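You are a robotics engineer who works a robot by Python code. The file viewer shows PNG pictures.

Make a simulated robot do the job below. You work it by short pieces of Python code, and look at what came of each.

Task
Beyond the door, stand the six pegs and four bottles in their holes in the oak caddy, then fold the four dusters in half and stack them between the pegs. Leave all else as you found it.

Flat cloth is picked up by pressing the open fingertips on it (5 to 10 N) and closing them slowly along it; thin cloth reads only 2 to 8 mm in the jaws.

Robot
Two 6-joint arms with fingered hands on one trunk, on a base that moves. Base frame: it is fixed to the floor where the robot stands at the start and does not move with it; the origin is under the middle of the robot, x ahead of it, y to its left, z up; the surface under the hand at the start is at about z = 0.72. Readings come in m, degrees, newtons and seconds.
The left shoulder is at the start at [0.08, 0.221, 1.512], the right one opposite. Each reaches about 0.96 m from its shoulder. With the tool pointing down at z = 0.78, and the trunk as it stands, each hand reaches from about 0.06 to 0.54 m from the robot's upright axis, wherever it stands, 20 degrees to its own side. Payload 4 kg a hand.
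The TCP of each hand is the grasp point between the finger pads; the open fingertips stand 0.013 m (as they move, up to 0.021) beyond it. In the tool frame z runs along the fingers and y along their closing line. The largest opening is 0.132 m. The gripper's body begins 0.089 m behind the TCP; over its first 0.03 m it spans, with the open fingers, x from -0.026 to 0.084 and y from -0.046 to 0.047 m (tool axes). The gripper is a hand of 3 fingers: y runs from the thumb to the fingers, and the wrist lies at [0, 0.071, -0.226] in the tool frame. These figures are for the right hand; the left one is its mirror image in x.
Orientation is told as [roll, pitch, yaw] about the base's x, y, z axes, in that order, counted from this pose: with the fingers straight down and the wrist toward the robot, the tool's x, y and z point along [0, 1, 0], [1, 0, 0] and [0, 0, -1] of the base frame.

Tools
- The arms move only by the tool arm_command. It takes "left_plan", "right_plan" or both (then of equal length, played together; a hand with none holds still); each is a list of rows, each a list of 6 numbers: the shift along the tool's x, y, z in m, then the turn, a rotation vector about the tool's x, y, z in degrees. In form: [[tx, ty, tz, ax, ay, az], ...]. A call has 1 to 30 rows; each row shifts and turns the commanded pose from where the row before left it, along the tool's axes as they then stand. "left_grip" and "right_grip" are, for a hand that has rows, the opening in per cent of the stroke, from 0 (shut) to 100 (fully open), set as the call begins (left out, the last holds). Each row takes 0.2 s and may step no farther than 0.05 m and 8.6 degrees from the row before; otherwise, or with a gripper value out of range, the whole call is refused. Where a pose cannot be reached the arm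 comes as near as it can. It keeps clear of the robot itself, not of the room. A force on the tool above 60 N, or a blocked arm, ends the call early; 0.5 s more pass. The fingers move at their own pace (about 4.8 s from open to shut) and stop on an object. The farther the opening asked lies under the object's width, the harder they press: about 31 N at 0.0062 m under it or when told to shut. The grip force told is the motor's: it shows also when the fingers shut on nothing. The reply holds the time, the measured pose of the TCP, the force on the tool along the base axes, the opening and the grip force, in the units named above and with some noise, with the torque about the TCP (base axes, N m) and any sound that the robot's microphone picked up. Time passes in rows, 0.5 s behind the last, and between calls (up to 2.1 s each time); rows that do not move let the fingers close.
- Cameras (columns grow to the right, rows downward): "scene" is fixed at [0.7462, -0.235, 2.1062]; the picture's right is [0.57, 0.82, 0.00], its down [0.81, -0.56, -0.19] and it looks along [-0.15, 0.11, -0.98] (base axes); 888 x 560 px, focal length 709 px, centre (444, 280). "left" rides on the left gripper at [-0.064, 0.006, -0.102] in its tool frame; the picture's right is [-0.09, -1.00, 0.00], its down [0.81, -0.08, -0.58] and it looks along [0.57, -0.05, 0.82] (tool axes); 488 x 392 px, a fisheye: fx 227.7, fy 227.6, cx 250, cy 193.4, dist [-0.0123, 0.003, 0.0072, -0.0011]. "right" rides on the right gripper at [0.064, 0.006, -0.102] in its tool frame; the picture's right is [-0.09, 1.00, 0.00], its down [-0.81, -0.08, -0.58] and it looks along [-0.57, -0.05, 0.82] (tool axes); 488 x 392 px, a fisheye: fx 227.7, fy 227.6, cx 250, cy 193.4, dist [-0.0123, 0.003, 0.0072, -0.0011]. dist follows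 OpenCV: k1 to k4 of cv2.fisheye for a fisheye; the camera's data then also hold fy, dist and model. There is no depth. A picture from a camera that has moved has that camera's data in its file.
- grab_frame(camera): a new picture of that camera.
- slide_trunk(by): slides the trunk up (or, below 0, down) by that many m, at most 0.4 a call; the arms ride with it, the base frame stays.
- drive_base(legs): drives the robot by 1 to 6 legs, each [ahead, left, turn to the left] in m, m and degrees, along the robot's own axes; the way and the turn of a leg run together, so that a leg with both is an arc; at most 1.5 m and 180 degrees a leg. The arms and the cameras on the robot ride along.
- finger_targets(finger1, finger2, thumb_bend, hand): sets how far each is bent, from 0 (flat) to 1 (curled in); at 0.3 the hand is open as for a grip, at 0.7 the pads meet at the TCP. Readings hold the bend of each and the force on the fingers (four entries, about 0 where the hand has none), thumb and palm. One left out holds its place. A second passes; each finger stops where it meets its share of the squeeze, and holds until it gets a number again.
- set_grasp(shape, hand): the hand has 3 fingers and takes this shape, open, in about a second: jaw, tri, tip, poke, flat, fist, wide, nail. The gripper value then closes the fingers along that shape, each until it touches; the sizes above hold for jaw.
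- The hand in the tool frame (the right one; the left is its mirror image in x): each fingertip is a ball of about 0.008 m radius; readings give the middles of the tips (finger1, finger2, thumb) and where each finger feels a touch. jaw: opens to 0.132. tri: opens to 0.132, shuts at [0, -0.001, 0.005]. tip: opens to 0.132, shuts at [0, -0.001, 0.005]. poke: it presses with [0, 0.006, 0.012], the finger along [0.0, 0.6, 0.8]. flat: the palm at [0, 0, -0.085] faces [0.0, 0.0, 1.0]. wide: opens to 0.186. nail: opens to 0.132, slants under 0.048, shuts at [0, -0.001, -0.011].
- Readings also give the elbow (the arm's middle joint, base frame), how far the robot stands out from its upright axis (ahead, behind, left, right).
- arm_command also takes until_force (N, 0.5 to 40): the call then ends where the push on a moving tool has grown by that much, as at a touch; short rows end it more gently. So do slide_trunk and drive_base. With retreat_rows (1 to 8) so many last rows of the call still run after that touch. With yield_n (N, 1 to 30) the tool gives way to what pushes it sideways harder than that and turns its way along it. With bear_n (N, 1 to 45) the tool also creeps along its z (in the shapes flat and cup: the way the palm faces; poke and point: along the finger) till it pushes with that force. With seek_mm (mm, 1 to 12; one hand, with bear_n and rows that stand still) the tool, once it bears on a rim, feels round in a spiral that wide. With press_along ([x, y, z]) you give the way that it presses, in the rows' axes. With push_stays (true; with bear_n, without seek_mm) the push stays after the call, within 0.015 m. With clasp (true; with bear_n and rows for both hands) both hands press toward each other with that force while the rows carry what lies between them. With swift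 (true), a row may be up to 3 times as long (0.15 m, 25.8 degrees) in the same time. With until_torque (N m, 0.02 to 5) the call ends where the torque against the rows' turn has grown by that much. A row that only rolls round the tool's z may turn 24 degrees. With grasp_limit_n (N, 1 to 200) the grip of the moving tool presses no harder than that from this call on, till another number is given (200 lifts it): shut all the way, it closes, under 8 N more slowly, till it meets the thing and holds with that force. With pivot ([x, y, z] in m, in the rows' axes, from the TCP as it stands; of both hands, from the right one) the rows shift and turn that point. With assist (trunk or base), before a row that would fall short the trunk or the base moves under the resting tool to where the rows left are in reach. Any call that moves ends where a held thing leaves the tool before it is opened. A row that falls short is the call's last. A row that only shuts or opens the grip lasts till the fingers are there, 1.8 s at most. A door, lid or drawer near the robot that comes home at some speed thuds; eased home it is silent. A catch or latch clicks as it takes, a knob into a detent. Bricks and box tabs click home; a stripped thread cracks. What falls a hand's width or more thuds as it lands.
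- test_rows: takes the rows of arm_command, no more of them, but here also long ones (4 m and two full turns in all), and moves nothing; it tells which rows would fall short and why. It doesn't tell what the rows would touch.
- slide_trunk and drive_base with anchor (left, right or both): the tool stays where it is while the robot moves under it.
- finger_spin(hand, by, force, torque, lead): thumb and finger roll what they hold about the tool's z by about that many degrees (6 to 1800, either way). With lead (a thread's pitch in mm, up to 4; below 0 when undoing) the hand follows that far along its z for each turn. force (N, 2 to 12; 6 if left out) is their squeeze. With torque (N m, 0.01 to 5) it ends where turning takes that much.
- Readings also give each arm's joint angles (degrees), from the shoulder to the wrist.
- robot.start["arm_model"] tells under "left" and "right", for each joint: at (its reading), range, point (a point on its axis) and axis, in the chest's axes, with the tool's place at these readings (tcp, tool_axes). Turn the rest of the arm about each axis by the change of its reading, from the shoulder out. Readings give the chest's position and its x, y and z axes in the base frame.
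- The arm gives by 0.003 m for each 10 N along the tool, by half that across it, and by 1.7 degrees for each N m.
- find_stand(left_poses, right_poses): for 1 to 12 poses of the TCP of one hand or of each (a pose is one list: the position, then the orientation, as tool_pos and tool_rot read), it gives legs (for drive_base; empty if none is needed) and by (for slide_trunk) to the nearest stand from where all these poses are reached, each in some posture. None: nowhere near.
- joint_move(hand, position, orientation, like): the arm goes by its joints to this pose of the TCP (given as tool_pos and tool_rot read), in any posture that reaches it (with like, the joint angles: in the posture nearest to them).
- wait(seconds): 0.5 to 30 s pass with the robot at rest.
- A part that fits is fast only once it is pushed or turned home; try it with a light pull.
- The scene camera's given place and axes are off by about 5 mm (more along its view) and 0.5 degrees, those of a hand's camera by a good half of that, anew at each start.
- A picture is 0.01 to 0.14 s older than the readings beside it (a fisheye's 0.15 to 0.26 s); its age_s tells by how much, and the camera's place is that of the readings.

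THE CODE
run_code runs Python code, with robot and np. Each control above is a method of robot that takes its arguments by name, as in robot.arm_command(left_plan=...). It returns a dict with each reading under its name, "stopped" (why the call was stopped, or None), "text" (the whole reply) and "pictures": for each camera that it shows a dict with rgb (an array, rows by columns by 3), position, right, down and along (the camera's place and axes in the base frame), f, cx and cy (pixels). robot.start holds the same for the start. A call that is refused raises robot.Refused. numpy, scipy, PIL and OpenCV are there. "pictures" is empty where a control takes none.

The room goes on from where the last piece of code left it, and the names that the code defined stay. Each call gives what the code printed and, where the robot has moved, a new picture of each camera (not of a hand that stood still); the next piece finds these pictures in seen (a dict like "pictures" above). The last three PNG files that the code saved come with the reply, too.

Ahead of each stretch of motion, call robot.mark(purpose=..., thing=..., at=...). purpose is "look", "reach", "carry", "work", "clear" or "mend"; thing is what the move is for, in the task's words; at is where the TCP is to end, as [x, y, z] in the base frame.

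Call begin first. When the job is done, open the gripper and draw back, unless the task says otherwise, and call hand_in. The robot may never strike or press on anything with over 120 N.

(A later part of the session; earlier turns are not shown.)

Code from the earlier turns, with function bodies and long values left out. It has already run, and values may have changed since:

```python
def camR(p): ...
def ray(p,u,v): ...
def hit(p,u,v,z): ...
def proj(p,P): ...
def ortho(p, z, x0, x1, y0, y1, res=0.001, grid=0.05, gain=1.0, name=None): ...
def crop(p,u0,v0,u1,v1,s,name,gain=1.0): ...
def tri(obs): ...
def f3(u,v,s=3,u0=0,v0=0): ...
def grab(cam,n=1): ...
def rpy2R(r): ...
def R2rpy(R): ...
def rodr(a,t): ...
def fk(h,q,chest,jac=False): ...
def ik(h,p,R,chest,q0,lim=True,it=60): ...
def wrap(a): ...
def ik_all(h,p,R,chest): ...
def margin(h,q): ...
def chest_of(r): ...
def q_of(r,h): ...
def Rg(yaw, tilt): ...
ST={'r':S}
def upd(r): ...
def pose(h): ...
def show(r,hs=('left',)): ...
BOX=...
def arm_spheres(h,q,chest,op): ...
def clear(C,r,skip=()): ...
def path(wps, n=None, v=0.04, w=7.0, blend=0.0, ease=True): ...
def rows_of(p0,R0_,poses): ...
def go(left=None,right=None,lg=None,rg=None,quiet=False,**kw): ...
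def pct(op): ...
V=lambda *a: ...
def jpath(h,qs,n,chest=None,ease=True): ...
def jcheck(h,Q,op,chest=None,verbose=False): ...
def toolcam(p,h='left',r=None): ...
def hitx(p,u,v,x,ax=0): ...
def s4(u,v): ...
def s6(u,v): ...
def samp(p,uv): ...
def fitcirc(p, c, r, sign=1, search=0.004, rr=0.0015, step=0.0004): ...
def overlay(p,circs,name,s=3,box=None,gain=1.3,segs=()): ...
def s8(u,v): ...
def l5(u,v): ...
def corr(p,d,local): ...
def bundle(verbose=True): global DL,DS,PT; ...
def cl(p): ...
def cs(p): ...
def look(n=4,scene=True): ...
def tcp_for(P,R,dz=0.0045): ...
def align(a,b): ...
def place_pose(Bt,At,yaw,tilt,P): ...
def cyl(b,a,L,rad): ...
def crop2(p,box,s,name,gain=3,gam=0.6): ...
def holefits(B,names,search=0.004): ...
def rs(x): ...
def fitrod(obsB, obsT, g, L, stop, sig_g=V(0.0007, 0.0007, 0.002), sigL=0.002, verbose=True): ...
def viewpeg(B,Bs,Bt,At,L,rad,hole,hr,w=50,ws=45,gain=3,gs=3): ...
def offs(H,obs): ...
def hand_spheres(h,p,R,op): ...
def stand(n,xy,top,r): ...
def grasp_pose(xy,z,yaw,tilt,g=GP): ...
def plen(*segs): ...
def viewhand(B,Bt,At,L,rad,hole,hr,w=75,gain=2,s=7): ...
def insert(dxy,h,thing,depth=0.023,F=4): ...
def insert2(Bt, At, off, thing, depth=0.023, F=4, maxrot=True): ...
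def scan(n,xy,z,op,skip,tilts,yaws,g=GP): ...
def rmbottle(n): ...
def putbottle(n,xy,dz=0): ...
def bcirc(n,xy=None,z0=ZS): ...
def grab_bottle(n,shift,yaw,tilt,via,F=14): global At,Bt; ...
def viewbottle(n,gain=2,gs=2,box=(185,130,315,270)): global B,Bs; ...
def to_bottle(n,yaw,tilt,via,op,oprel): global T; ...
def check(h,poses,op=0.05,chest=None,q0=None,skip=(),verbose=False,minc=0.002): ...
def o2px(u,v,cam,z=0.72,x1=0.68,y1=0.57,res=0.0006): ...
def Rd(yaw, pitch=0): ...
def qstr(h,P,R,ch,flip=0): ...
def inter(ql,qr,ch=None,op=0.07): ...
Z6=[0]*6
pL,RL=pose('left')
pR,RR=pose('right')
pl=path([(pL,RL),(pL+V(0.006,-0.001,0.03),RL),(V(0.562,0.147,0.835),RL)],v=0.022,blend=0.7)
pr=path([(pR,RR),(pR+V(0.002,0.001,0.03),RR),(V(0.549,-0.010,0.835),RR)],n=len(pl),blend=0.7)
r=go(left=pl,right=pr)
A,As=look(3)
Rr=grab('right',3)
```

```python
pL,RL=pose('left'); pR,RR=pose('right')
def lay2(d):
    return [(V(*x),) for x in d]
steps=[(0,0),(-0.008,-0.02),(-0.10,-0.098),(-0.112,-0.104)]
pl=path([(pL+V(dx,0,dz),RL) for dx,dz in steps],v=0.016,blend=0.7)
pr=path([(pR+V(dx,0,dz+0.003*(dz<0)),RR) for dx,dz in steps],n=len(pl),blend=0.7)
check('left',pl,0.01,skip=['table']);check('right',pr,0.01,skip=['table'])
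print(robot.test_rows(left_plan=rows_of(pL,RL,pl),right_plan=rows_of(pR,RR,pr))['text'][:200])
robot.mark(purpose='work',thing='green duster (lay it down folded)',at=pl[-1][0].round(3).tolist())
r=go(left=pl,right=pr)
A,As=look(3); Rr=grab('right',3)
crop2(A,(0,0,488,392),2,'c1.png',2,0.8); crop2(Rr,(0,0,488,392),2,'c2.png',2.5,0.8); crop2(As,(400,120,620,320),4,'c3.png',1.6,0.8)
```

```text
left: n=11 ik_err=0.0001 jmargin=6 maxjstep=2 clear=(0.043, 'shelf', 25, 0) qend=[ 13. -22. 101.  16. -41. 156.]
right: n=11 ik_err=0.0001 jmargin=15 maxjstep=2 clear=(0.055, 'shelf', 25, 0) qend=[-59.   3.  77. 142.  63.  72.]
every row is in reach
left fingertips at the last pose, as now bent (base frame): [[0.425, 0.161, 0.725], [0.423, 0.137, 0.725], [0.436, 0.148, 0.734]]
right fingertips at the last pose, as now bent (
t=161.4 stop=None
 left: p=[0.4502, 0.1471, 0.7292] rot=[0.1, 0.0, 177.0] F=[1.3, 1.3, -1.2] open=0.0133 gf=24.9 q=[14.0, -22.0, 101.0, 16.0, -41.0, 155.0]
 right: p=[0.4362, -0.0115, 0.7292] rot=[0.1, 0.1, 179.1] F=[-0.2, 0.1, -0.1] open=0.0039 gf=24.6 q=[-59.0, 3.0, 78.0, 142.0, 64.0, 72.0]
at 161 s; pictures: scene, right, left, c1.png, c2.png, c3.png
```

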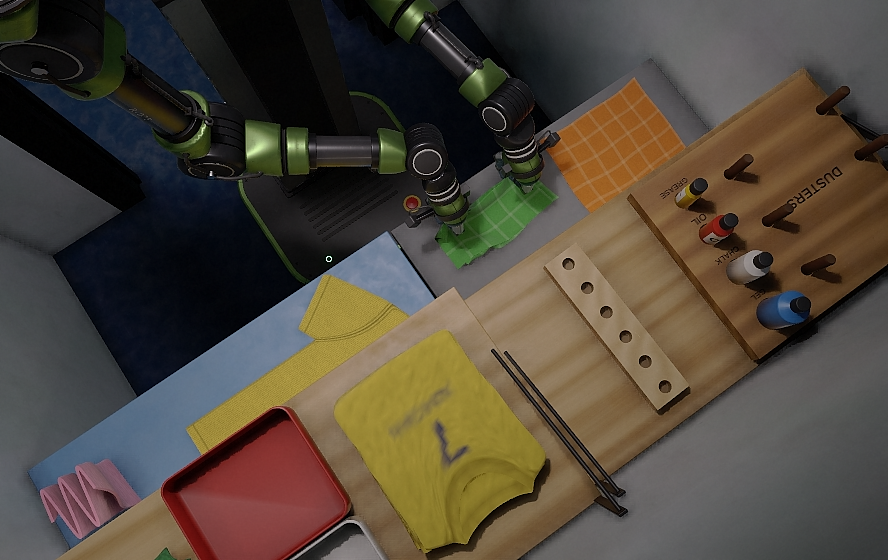

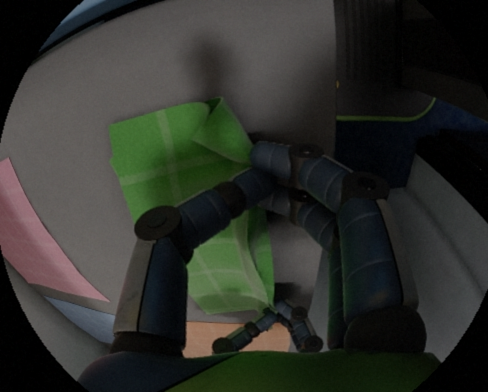

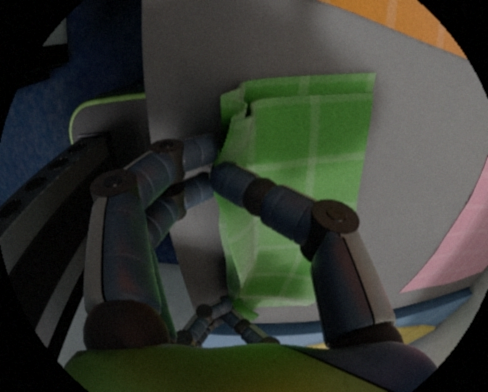

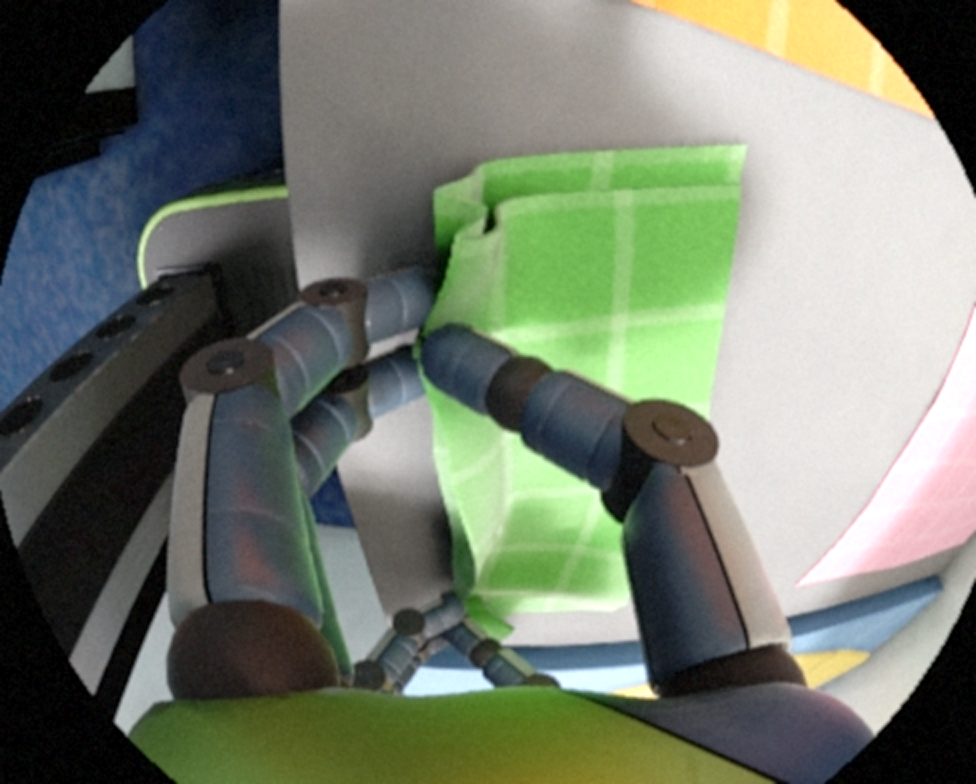

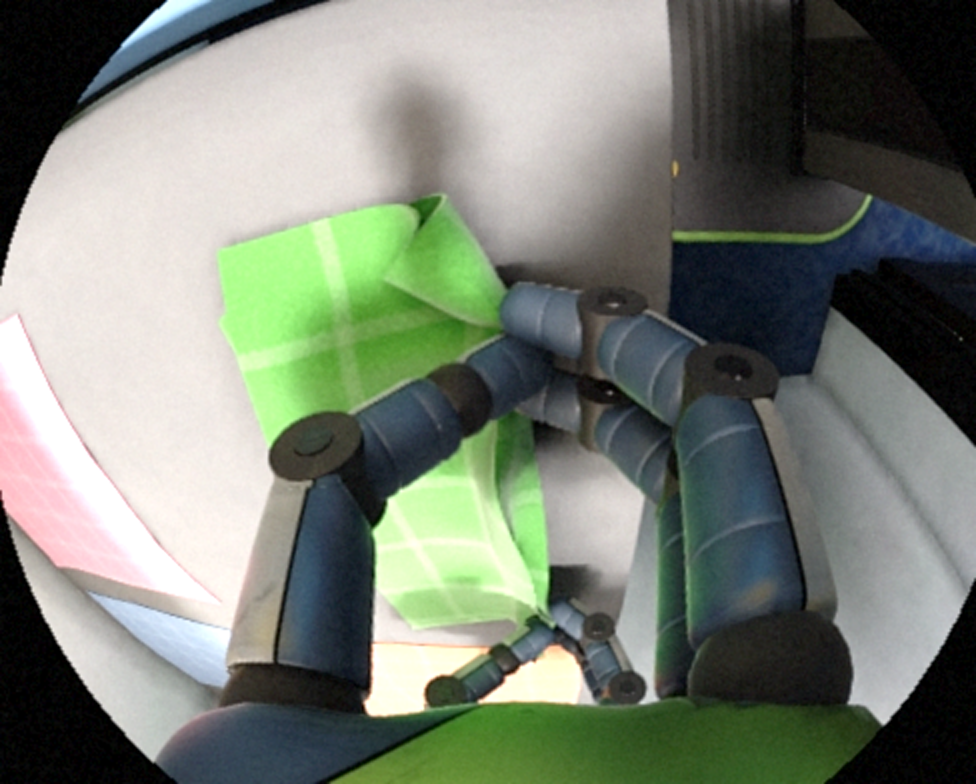

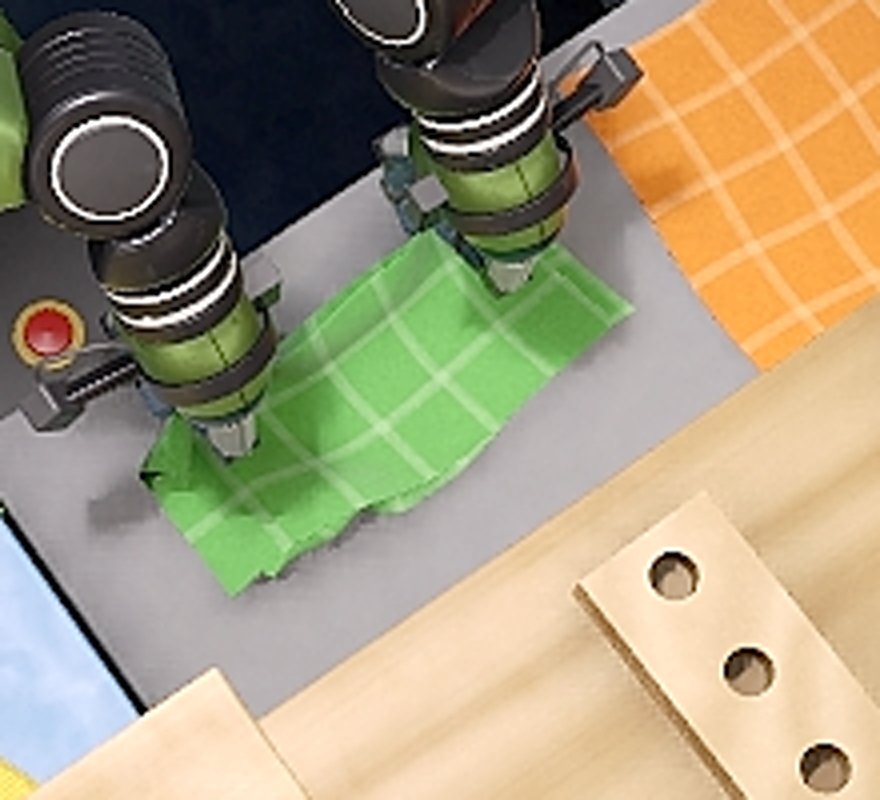

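```python
pL,RL=pose('left'); pR,RR=pose('right')
hold=lambda p,R,n:[(p,R)]*n
pl=hold(pL,RL,4)+path([(pL,RL),(pL+V(0,0,0.035),RL),(V(0.47,0.145,0.79),Rd(135)),(V(0.485,0.14,0.785),Rd(92))],v=0.025,w=8,blend=0.7)
pr=hold(pR,RR,4)+path([(pR,RR),(pR+V(0,0,0.04),RR),(V(0.44,-0.08,0.82),RR),(V(0.45,-0.15,0.83),RR)],n=len(pl)-4,v=0.025,blend=0.7)
ql=check('left',pl,0.06,skip=['table']);qr=check('right',pr,0.06,skip=['table']); inter(ql,qr)
t=robot.test_rows(left_plan=rows_of(pL,RL,pl),right_plan=rows_of(pR,RR,pr))['text']; print(t[:200]); assert 'every row' in t
robot.mark(purpose='clear',thing='green duster',at=pl[-1][0].round(3).tolist())
r=go(left=pl,right=pr,lg=pct(0.06),rg=pct(0.06))
A,As=look(4); Rr=grab('right',3)
ortho(A,0.705,0.37,0.62,-0.10,0.25,res=0.0004,grid=0.05,name='o.png',gain=1.5)
ortho(As,0.705,0.37,0.62,-0.10,0.25,res=0.0004,grid=0.05,name='o2.png',gain=1.5)
```

```text
left: n=18 ik_err=0.0000 jmargin=14 maxjstep=10 clear=(0.088, 'shelf', 34, 17) qend=[  19.   -7.   97.   39. -101.   77.]
right: n=18 ik_err=0.0000 jmargin=12 maxjstep=3 clear=(0.14, 'shelf', 25, 17) qend=[-42. -14. 111. 152.  68.  46.]
between arms 0.056
every row is in reach
left fingertips at the last pose, as now bent (base frame): [[0.496, 0.166, 0.781], [0.472, 0.167, 0.781], [0.485, 0.154, 0.79]]
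right fingertips at the last pose, as now bent (b
t=167.0 stop=None
 left: p=[0.4853, 0.1395, 0.7847] rot=[0.0, 0.0, 91.9] F=[-0.9, 0.4, 0.6] open=0.0593 gf=0.1 q=[19.0, -7.0, 98.0, 39.0, -102.0, 77.0]
 right: p=[0.4507, -0.1492, 0.8297] rot=[0.0, 0.0, 179.1] F=[-0.8, 0.2, -0.1] open=0.0597 gf=0.0 q=[-42.0, -14.0, 112.0, 152.0, 68.0, 46.0]
at 167 s; pictures: scene, right, left, o.png, o2.png
```

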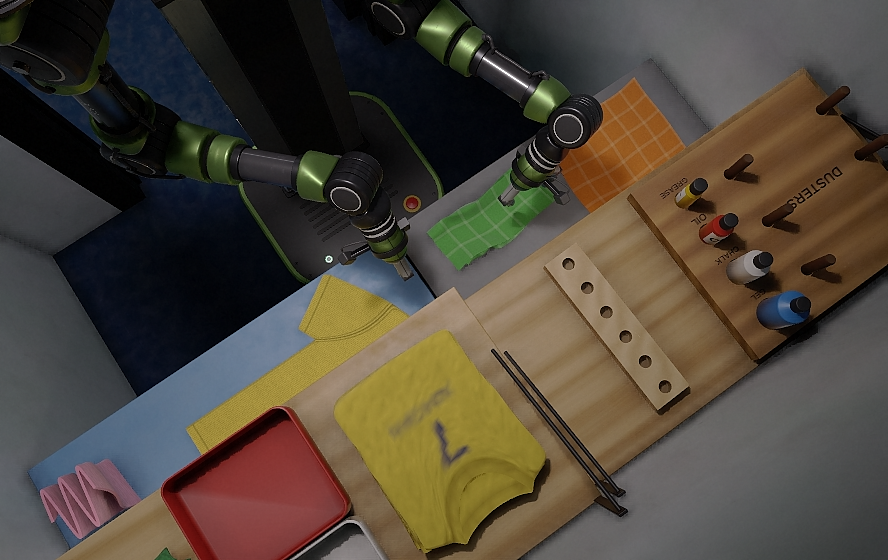

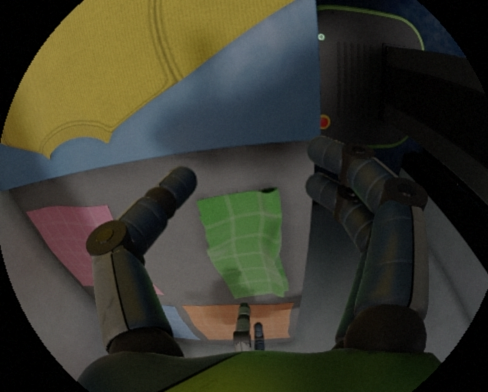

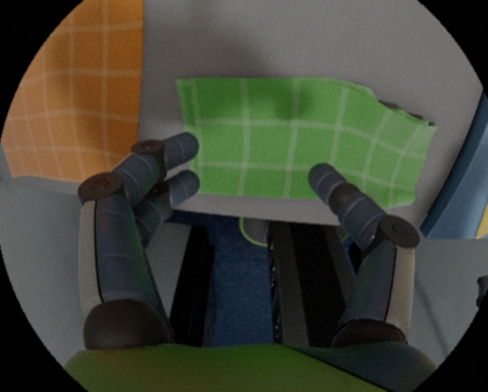

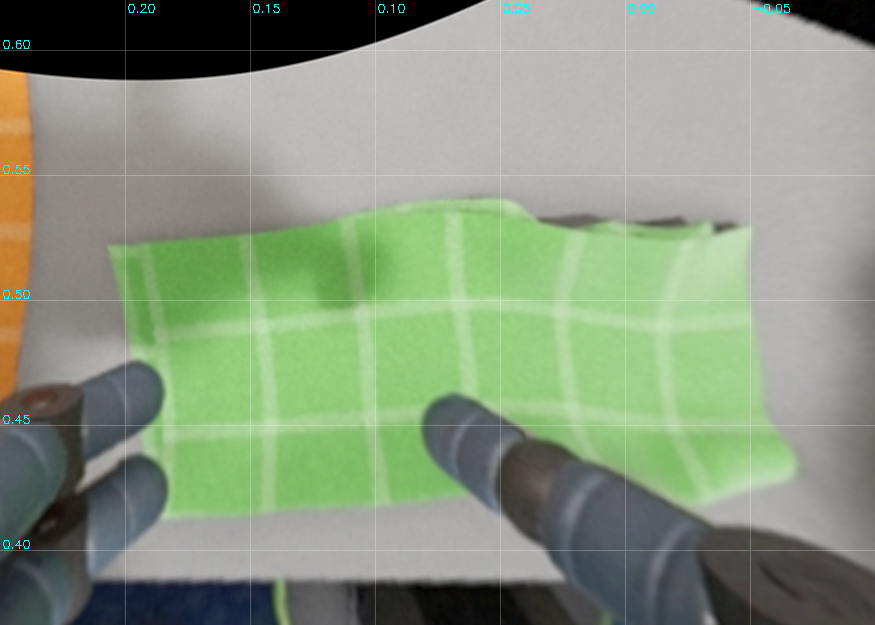

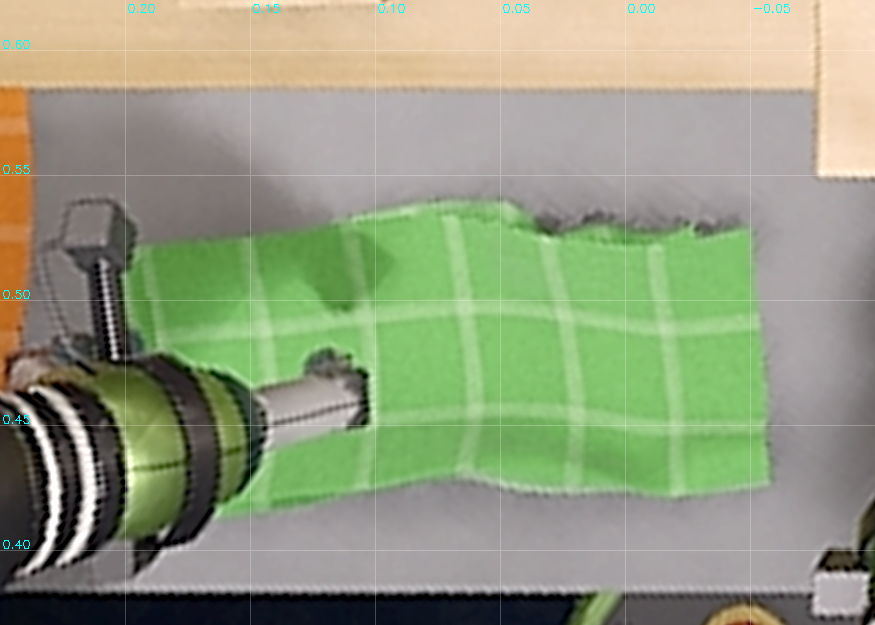

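```python
def carry_path(p,R,yend=178,xe=0.885,ze=1.325,ye=0.417,v=0.035):
    wp=[(p,R),(p+V(0.002,-0.012,0.06),R),(V(0.49,p[1]*0.85+0.02,0.90),Rd(118,8)),(V(0.515,0.5*(p[1]+ye),1.08),Rd(160,30)),(V(0.54,ye-0.02,1.25),Rd(yend-4,50)),(V(0.61,ye,ze+0.01),Rd(yend,50)),(V(xe,ye,ze),Rd(yend,40))]
    return path(wp,v=v,w=7,blend=1.2)
pl=carry_path(V(0.467,0.148,0.714),Rd(92))
q0=ik_all('left',V(0.467,0.148,0.714),Rd(92),chest_of(ST['r']))[0]
qs=check('left',pl,0.015,q0=q0,skip=['table'],verbose=True,minc=None)
```

```text
0 [0.468 0.145 0.731] [ 21.  -7.  89.  38. -95.  70.] 0.0 0.115 ('shelf', 34)
1 [0.47  0.14  0.764] [ 20.  -9.  96.  39. -98.  75.] 0.0 0.108 ('shelf', 34)
2 [0.473 0.138 0.796] [  21.   -9.  102.   41. -100.   81.] 0.0 0.109 ('shelf', 34)
3 [0.478 0.14  0.828] [  23.  -10.  107.   44. -101.   88.] 0.0 0.095 ('shelf', 30)
4 [0.483 0.143 0.86 ] [  24.  -10.  112.   46. -101.   95.] 0.0 0.077 ('shelf', 30)
5 [0.488 0.149 0.89 ] [  26.  -10.  116.   49. -101.  102.] 0.0 0.068 ('shelf', 30)
6 [0.493 0.162 0.919] [  30.  -10.  120.   51. -100.  107.] 0.0 0.07 ('shelf', 30)
7 [0.496 0.18  0.945] [  34.   -9.  123.   54. -100.  111.] 0.0 0.077 ('shelf', 30)
8 [0.5   0.2   0.972] [ 39.  -9. 126.  57. -99. 114.] 0.0 0.089 ('shelf', 30)
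9 [0.504 0.22  0.998] [ 42.  -7. 128.  59. -97. 119.] 0.0 0.089 ('shelf', 19)
10 [0.507 0.24  1.024] [ 46.  -6. 130.  61. -96. 123.] 0.0 0.091 ('shelf', 21)
11 [0.511 0.26  1.05 ] [ 49.  -4. 132.  63. -93. 128.] 0.0 0.091 ('shelf', 23)
12 [0.515 0.279 1.077] [ 52.  -2. 133.  64. -91. 132.] 0.0 0.094 ('shelf', 23)
13 [0.519 0.299 1.104] [ 54.   0. 134.  66. -90. 136.] 0.0 0.102 ('caddy', 23)
14 [0.523 0.318 1.132] [ 57.   3. 134.  68. -88. 139.] 0.0 0.111 ('caddy', 23)
15 [0.527 0.336 1.16 ] [ 59.   6. 134.  69. -87. 141.] 0.0 0.118 ('wallL', 30)
16 [0.531 0.355 1.188] [ 61.   9. 133.  71. -85. 144.] 0.0 0.101 ('wallL', 30)
17 [0.535 0.374 1.217] [ 62.  13. 133.  72. -82. 147.] 0.0 0.084 ('wallL', 30)
18 [0.544 0.39  1.244] [ 62.  16. 132.  71. -80. 150.] 0.0 0.07 ('wallL', 30)
19 [0.558 0.401 1.271] [ 61.  20. 131.  69. -79. 153.] 0.0 0.061 ('wallL', 30)
20 [0.579 0.408 1.297] [ 59.  25. 129.  65. -78. 157.] 0.0 0.055 ('wallL', 30)
21 [0.602 0.413 1.319] [ 56.  29. 127.  60. -78. 159.] 0.0 0.052 ('wallL', 30)
22 [0.63  0.416 1.331] [ 52.  33. 123.  56. -77. 160.] 0.0 0.05 ('wallL', 30)
23 [0.663 0.417 1.333] [ 49.  36. 119.  53. -76. 160.] 0.0 0.049 ('wallL', 30)
24 [0.697 0.417 1.332] [ 45.  38. 114.  49. -75. 159.] 0.0 0.049 ('wallL', 30)
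25 [0.731 0.417 1.331] [ 42.  41. 108.  47. -73. 158.] 0.0 0.049 ('wallL', 30)
26 [0.765 0.417 1.329] [ 40.  44. 102.  44. -71. 157.] 0.0 0.049 ('wallL', 30)
27 [0.8   0.417 1.328] [ 37.  47.  96.  42. -68. 156.] 0.0 0.049 ('wallL', 30)
28 [0.834 0.417 1.327] [ 35.  51.  88.  40. -66. 155.] 0.0 0.049 ('wallL', 30)
29 [0.868 0.417 1.326] [ 33.  55.  80.  39. -63. 153.] 0.0 0.049 ('wallL', 30)
30 [0.885 0.417 1.325] [ 32.  57.  75.  39. -61. 152.] 0.0 0.042 ('wallF', 23)
left: n=31 ik_err=0.0000 jmargin=12 maxjstep=8 clear=(0.042, 'wallF', 23, 30) qend=[ 32.  57.  75.  39. -61. 152.]
at 167 s; pictures: none, as the robot has not moved
```

```python
pl=path([pose('left'),(V(0.466,0.148,0.7195),Rd(92))],v=0.025)
robot.mark(purpose='reach',thing='folded green duster',at=[0.466,0.148,0.716])
go(left=pl,lg=pct(0.05))
r=upd(robot.arm_command(left_plan=[Z6]*3,bear_n=6)); show(r)
A0=look(2,False)
r=upd(robot.arm_command(left_plan=[Z6]*10,bear_n=6,left_grip=0,grasp_limit_n=25)); show(r); print(r['left_fingertips'])
A,As=look(3); Rr=grab('right',3)
crop2(A0,(60,0,440,300),2.5,'c1.png',2,0.8); crop2(A,(60,0,440,300),2.5,'c2.png',2,0.8); crop2(Rr,(170,170,330,350),5,'c3.png',2.5,0.8)
```

```text
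t=168.3 stop=None
 left: p=[0.4654, 0.148, 0.7195] rot=[0.0, 0.0, 92.0] F=[0.3, 0.0, 1.4] open=0.0491 gf=0.0 q=[22.0, -7.0, 87.0, 37.0, -94.0, 68.0]
t=169.3 stop=None
 left: p=[0.4659, 0.1484, 0.7173] rot=[0.0, 0.0, 92.0] F=[0.2, 0.0, 2.1] open=0.0491 gf=0.1 q=[22.0, -7.0, 86.0, 37.0, -94.0, 68.0]
t=173.0 stop=None
 left: p=[0.4657, 0.1481, 0.7148] rot=[-0.1, -0.1, 92.0] F=[0.2, 1.0, 4.4] open=0.0 gf=25.1 q=[22.0, -7.0, 86.0, 37.0, -94.0, 68.0]
[[-0.0131, 0.0001, 0.0038], [0.0122, 0.0005, 0.0037], [0.0005, -0.0002, 0.002]]
at 173 s; pictures: scene, left, c1.png, c2.png, c3.png
```

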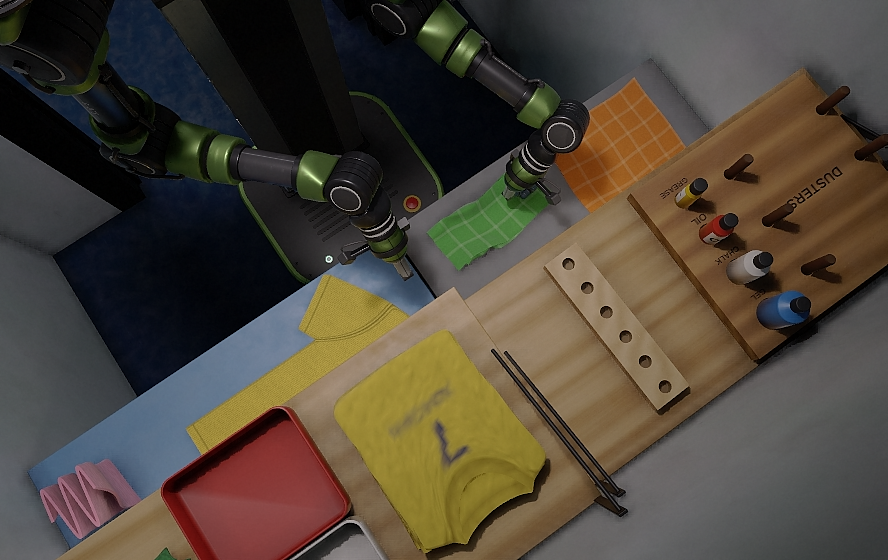

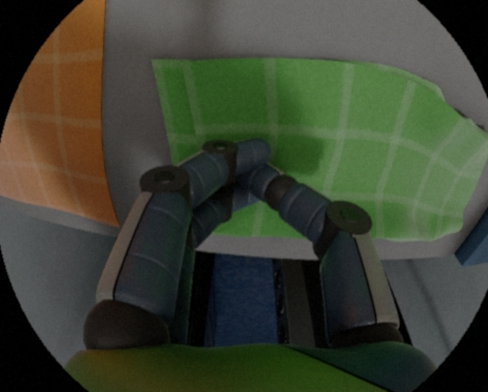

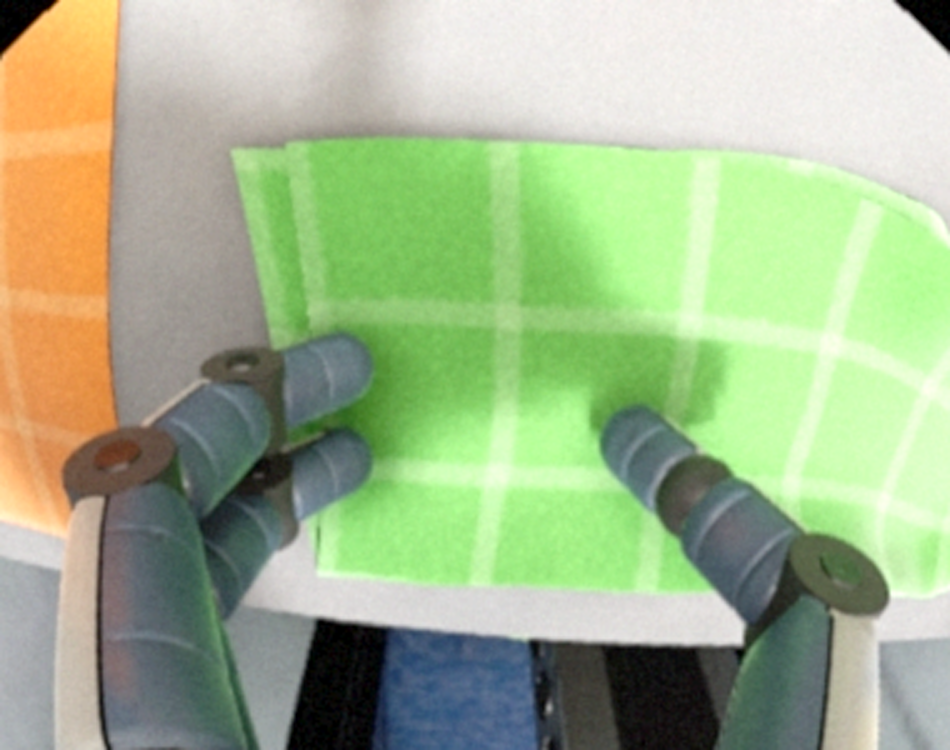

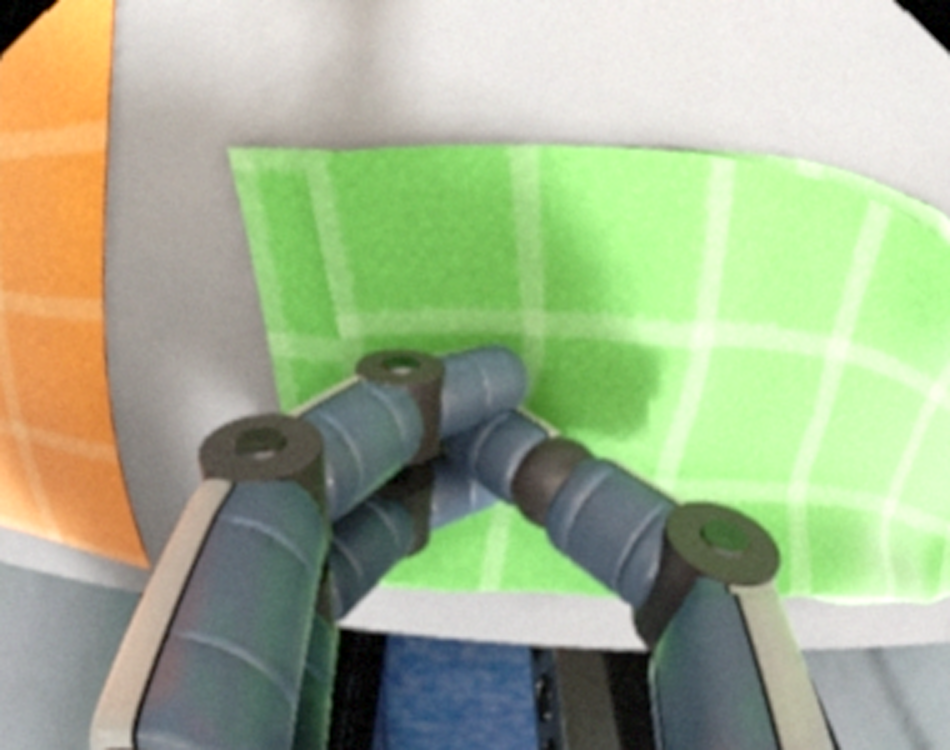

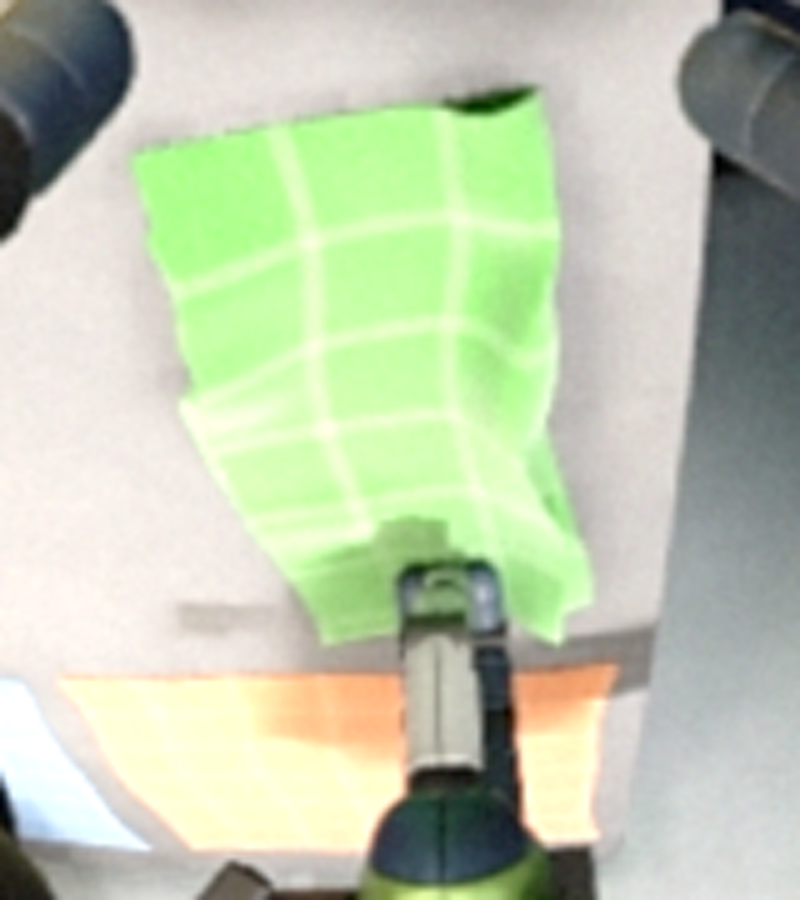

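```python
def press(hs,F=7,tries=3):
    for k in range(tries):
        a={h+'_plan':[Z6]*(5 if k==0 else 3) for h in hs}
        r=upd(robot.arm_command(bear_n=F,**a)); f=[r[h+'_force'][2] for h in hs]; print('press',f,[r[h+'_tool_pos'][2] for h in hs])
        if min(f)>F-1.5: return r
    raise RuntimeError('no push')
def pinch(hs,F=7,n=12):
    a={h+'_plan':[Z6]*n for h in hs}; a.update({h+'_grip':0 for h in hs})
    r=upd(robot.arm_command(bear_n=F,grasp_limit_n=25,**a)); show(r,hs)
    for h in hs: print(r[h+'_fingertips'])
    return r
p,R=pose('left')
robot.mark(purpose='mend',thing='folded green duster',at=[0.465,0.135,0.714])
pl=[(p+V(0,0,0.010),R)]+[(p+V(0,-0.013*s,0.012),R) for s in np.linspace(0.1,1,9)]+[(V(0.465,0.135,0.7165),R)]
go(left=pl,lg=pct(0.06))
press(['left'],7.5)
A0=look(2,False)
pinch(['left'],7.5)
A,As=look(3); Rr=grab('right',3)
crop2(A0,(60,0,440,300),2.5,'c1.png',1.6,0.8); crop2(A,(60,0,440,300),2.5,'c2.png',1.6,0.8); crop2(Rr,(170,170,330,350),5,'c3.png',2,0.8)
```

```text
t=175.7 stop=None
 left: p=[0.4645, 0.135, 0.7164] rot=[0.0, 0.0, 92.0] F=[0.4, -0.8, 3.3] open=0.0597 gf=0.0 q=[20.0, -8.0, 87.0, 38.0, -93.0, 69.0]
press [7.8] [0.7155]
t=182.1 stop=None
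 left: p=[0.4645, 0.1347, 0.7164] rot=[-0.1, -0.2, 92.0] F=[0.1, 0.1, 8.5] open=0.0097 gf=24.8 q=[20.0, -8.0, 87.0, 38.0, -92.0, 69.0]
[[-0.0117, 0.021, 0.0039], [0.0119, 0.0197, 0.0044], [0.0001, 0.005, -0.0011]]
at 182 s; pictures: scene, left, c1.png, c2.png, c3.png
```

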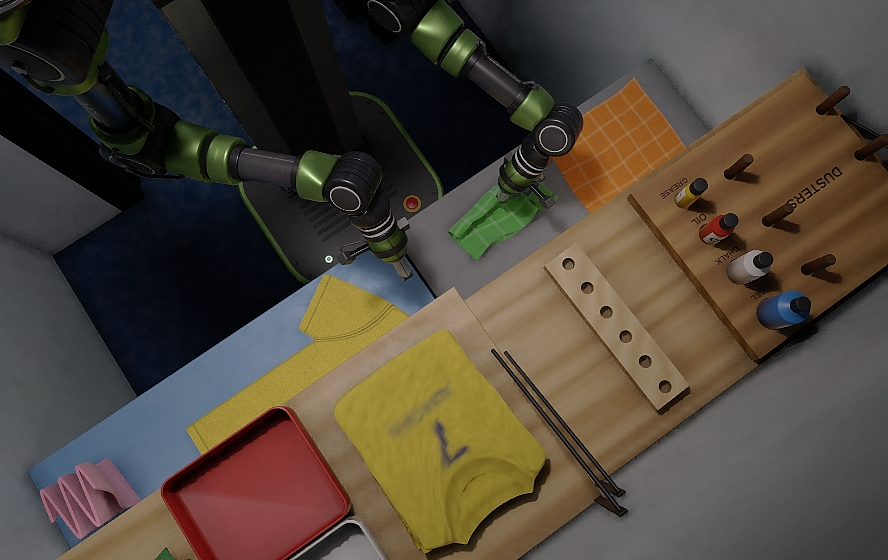

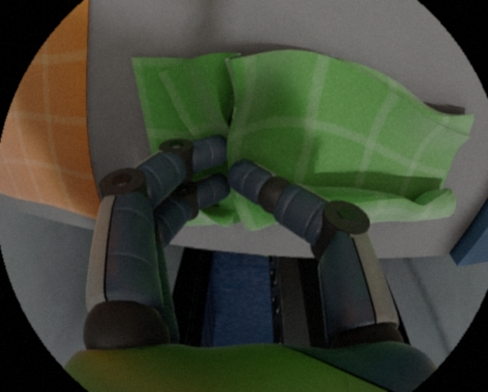

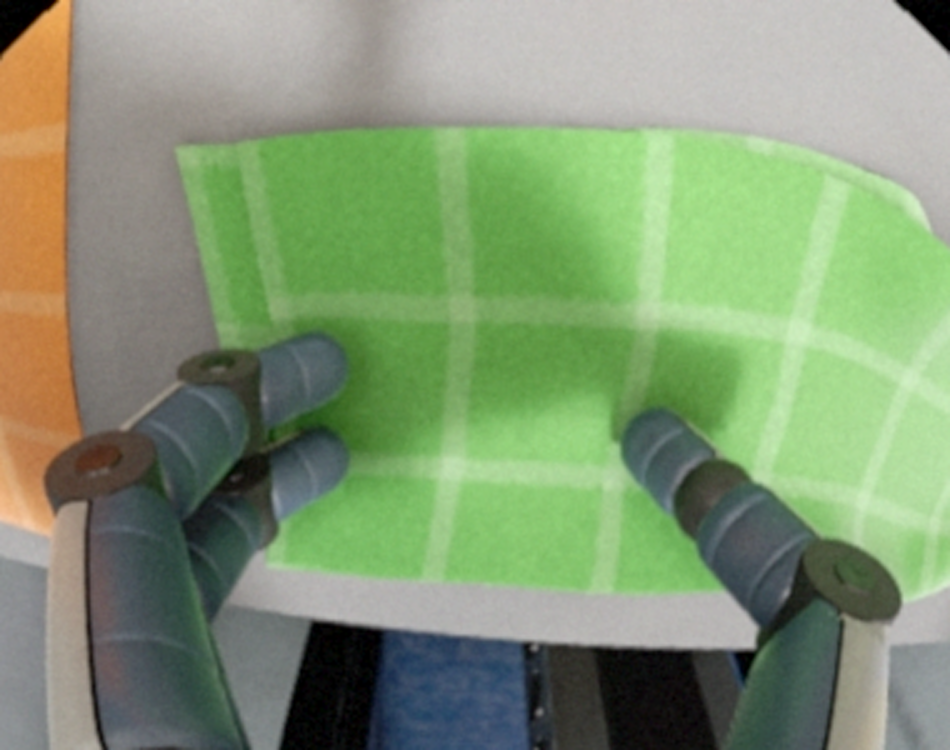

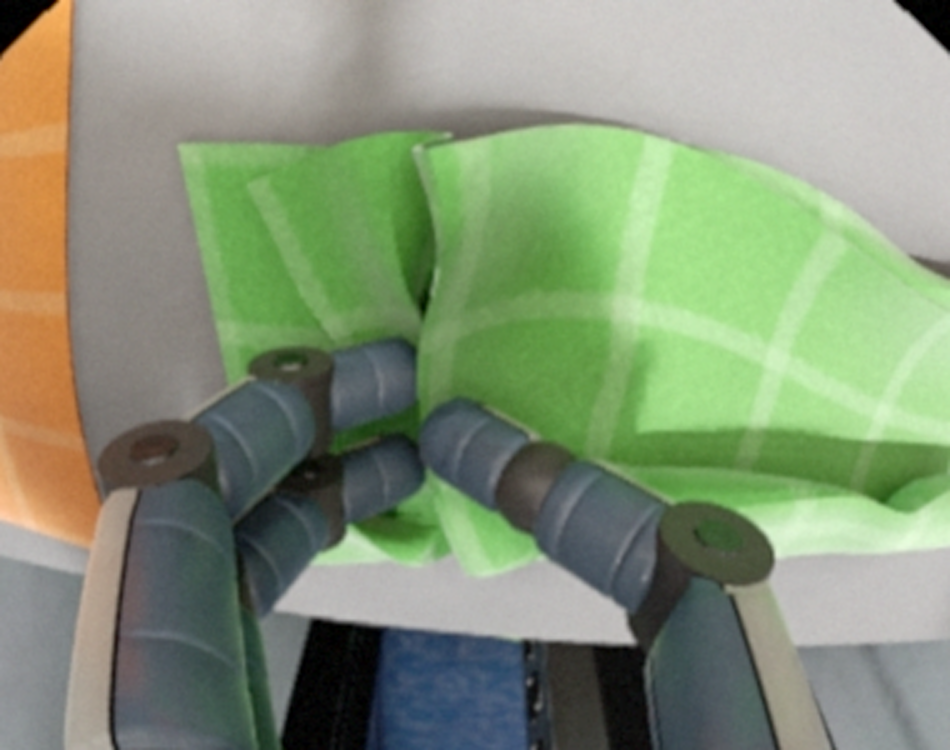

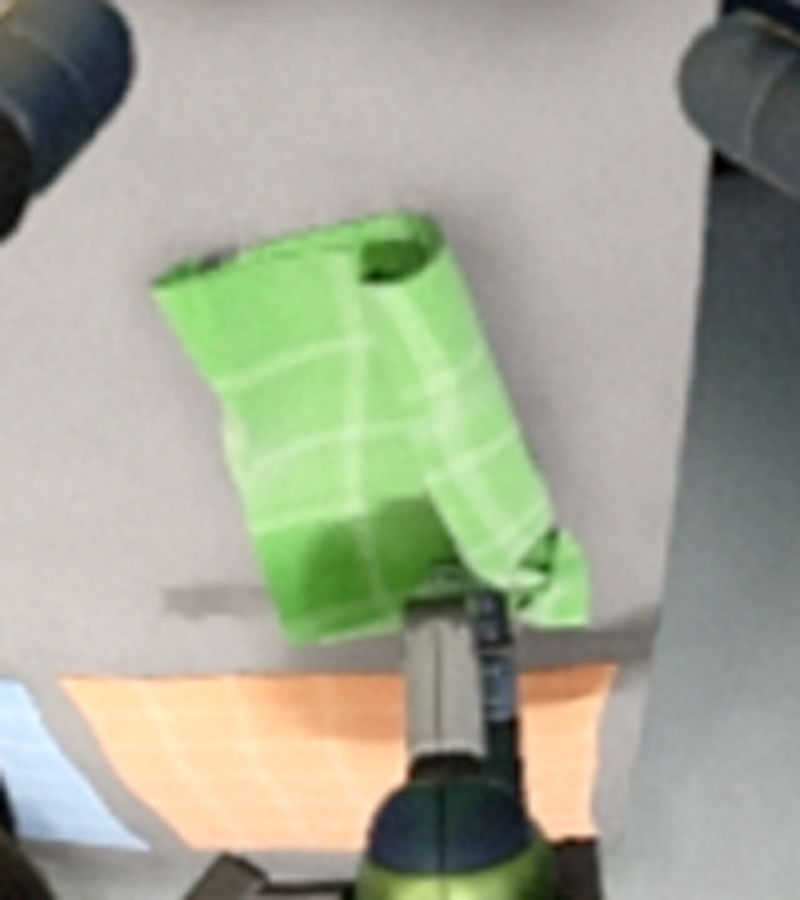

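```python
p,R=pose('left')
pl=path([(p,R),(p+V(0.004,-0.015,0.06),R),(V(0.482,0.11,0.87),Rd(105,4))],v=0.028,blend=0.8)
check('left',pl,0.015,skip=['table'])
robot.mark(purpose='carry',thing='folded green duster',at=[0.72,0.417,1.09])
r=go(left=pl); print(r['left_fingertips'])
A,As=look(3); Rr=grab('right',3)
crop2(A,(60,0,440,340),2.5,'c1.png',1.8,0.8); crop2(Rr,(150,190,350,370),5,'c2.png',2,0.8); crop2(As,(420,130,620,300),5,'c3.png',1.6,0.8)
```

```text
left: n=7 ik_err=0.0000 jmargin=14 maxjstep=6 clear=(0.07, 'shelf', 30, 6) qend=[  18.  -10.  114.   45. -101.   98.]
t=184.0 stop=None
 left: p=[0.4822, 0.1099, 0.8679] rot=[0.2, 4.1, 104.9] F=[0.8, 0.1, 0.4] open=0.0074 gf=24.7 q=[18.0, -11.0, 114.0, 45.0, -102.0, 98.0]
[[-0.0114, 0.0177, 0.0042], [0.0121, 0.0172, 0.0045], [-0.0005, 0.0059, -0.0015]]
at 184 s; pictures: scene, left, c1.png, c2.png, c3.png
```

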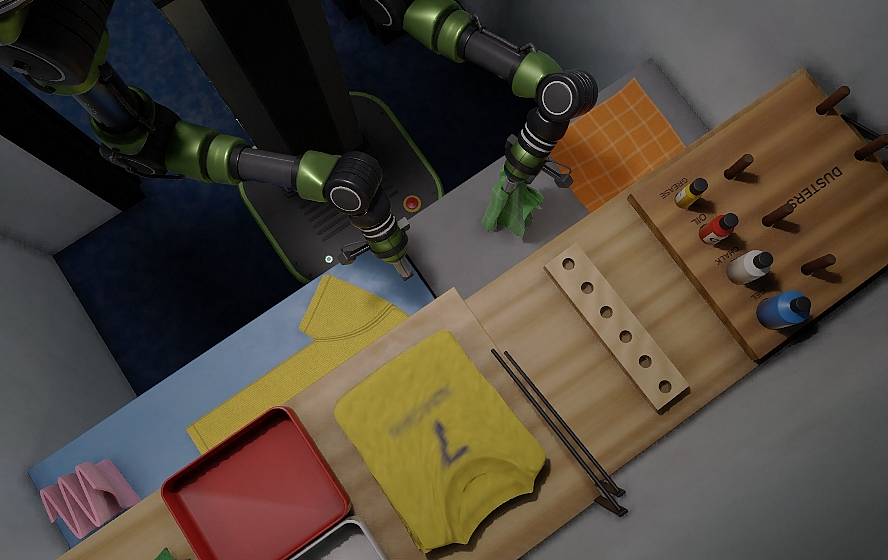

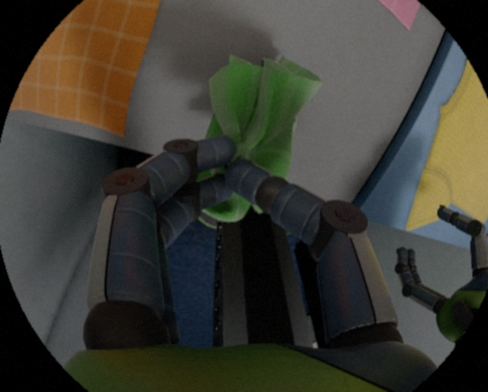

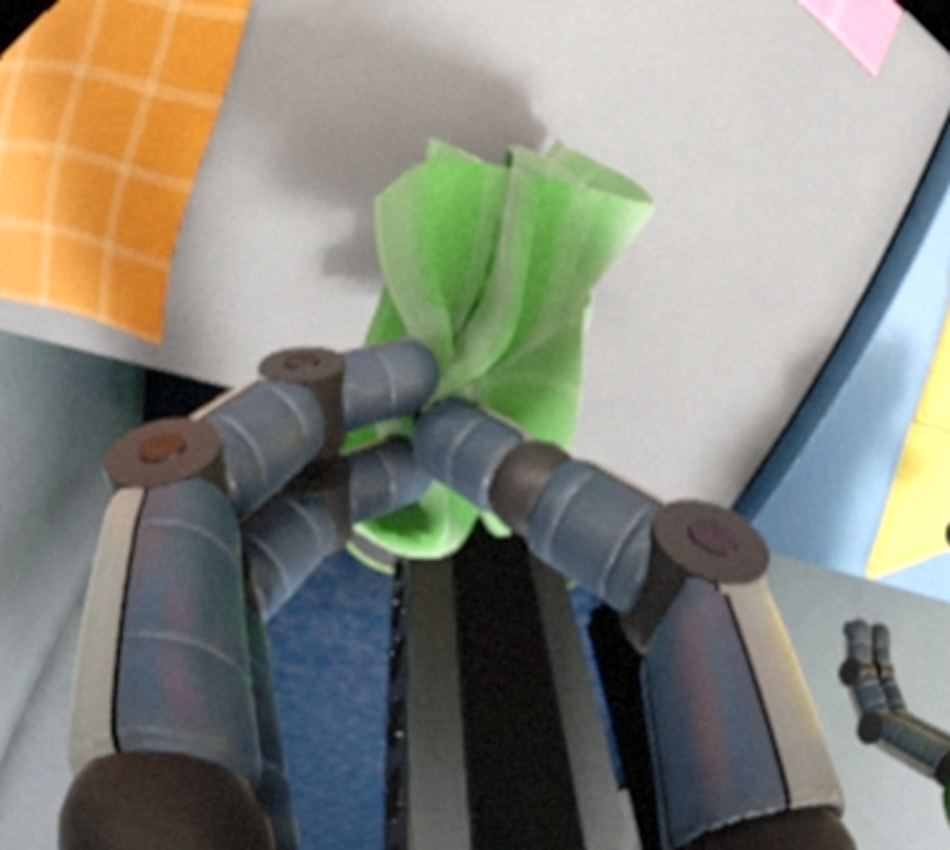

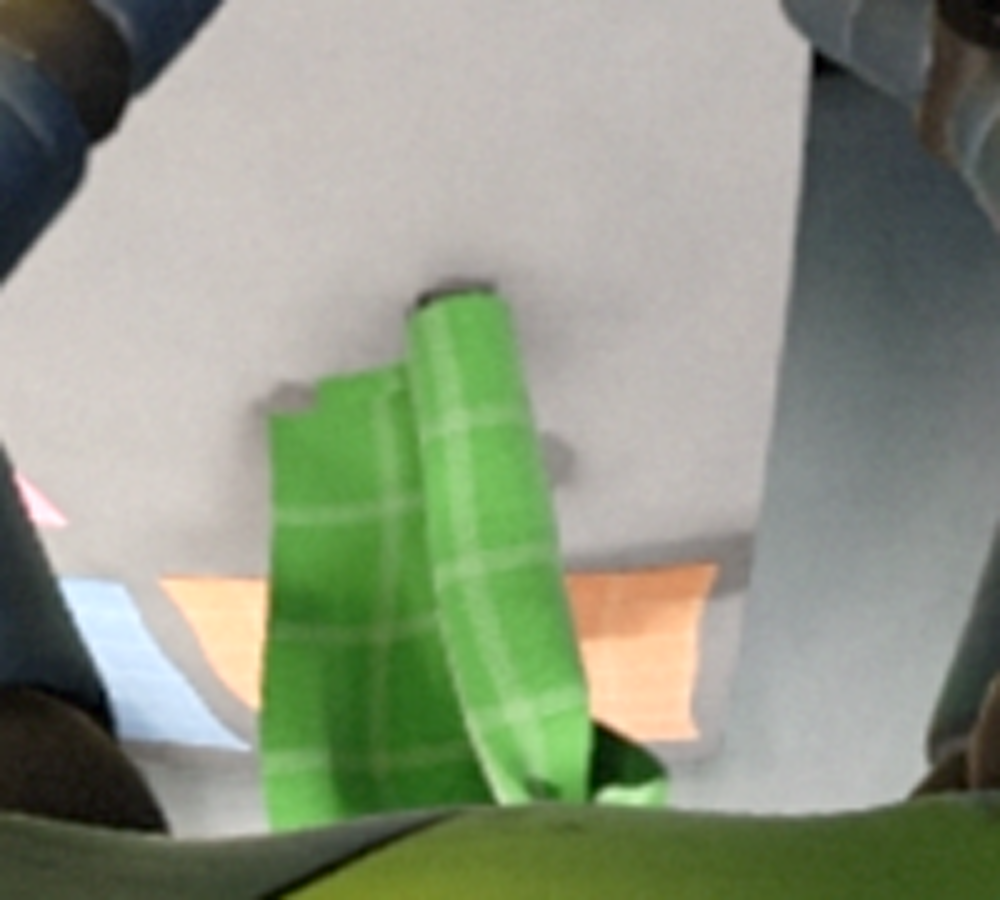

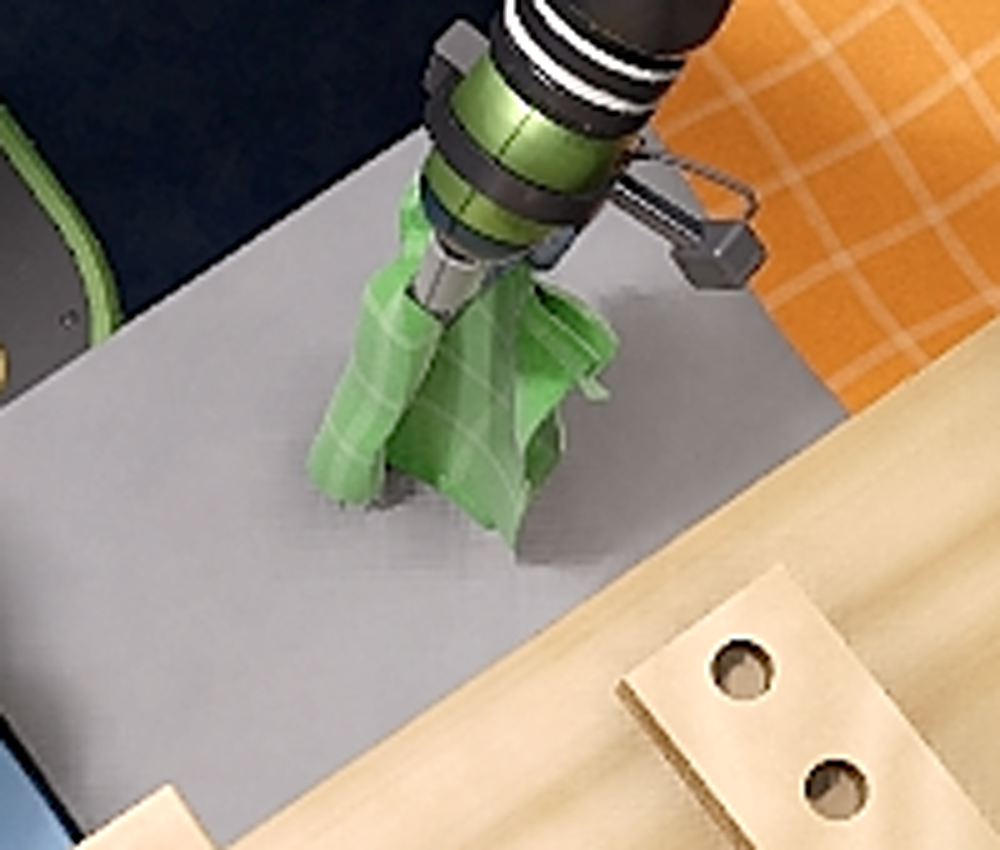

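```python
import inspect
print(pose('left'))
print(BOX.keys() if isinstance(BOX,dict) else BOX)
```

```text
(array([0.4822, 0.1099, 0.8679]), array([[-0.96643437, -0.25647473,  0.01501094],
       [-0.25689005,  0.96390291, -0.06999056],
       [ 0.00348172, -0.07149744, -0.99743471]]))
dict_keys(['table', 'shelf', 'caddy', 'wallL', 'wallF', 'wallR', 'shelfR', 'wallB', 'pink', 'holder', 'shirts'])
at 184 s; pictures: none, as the robot has not moved
```

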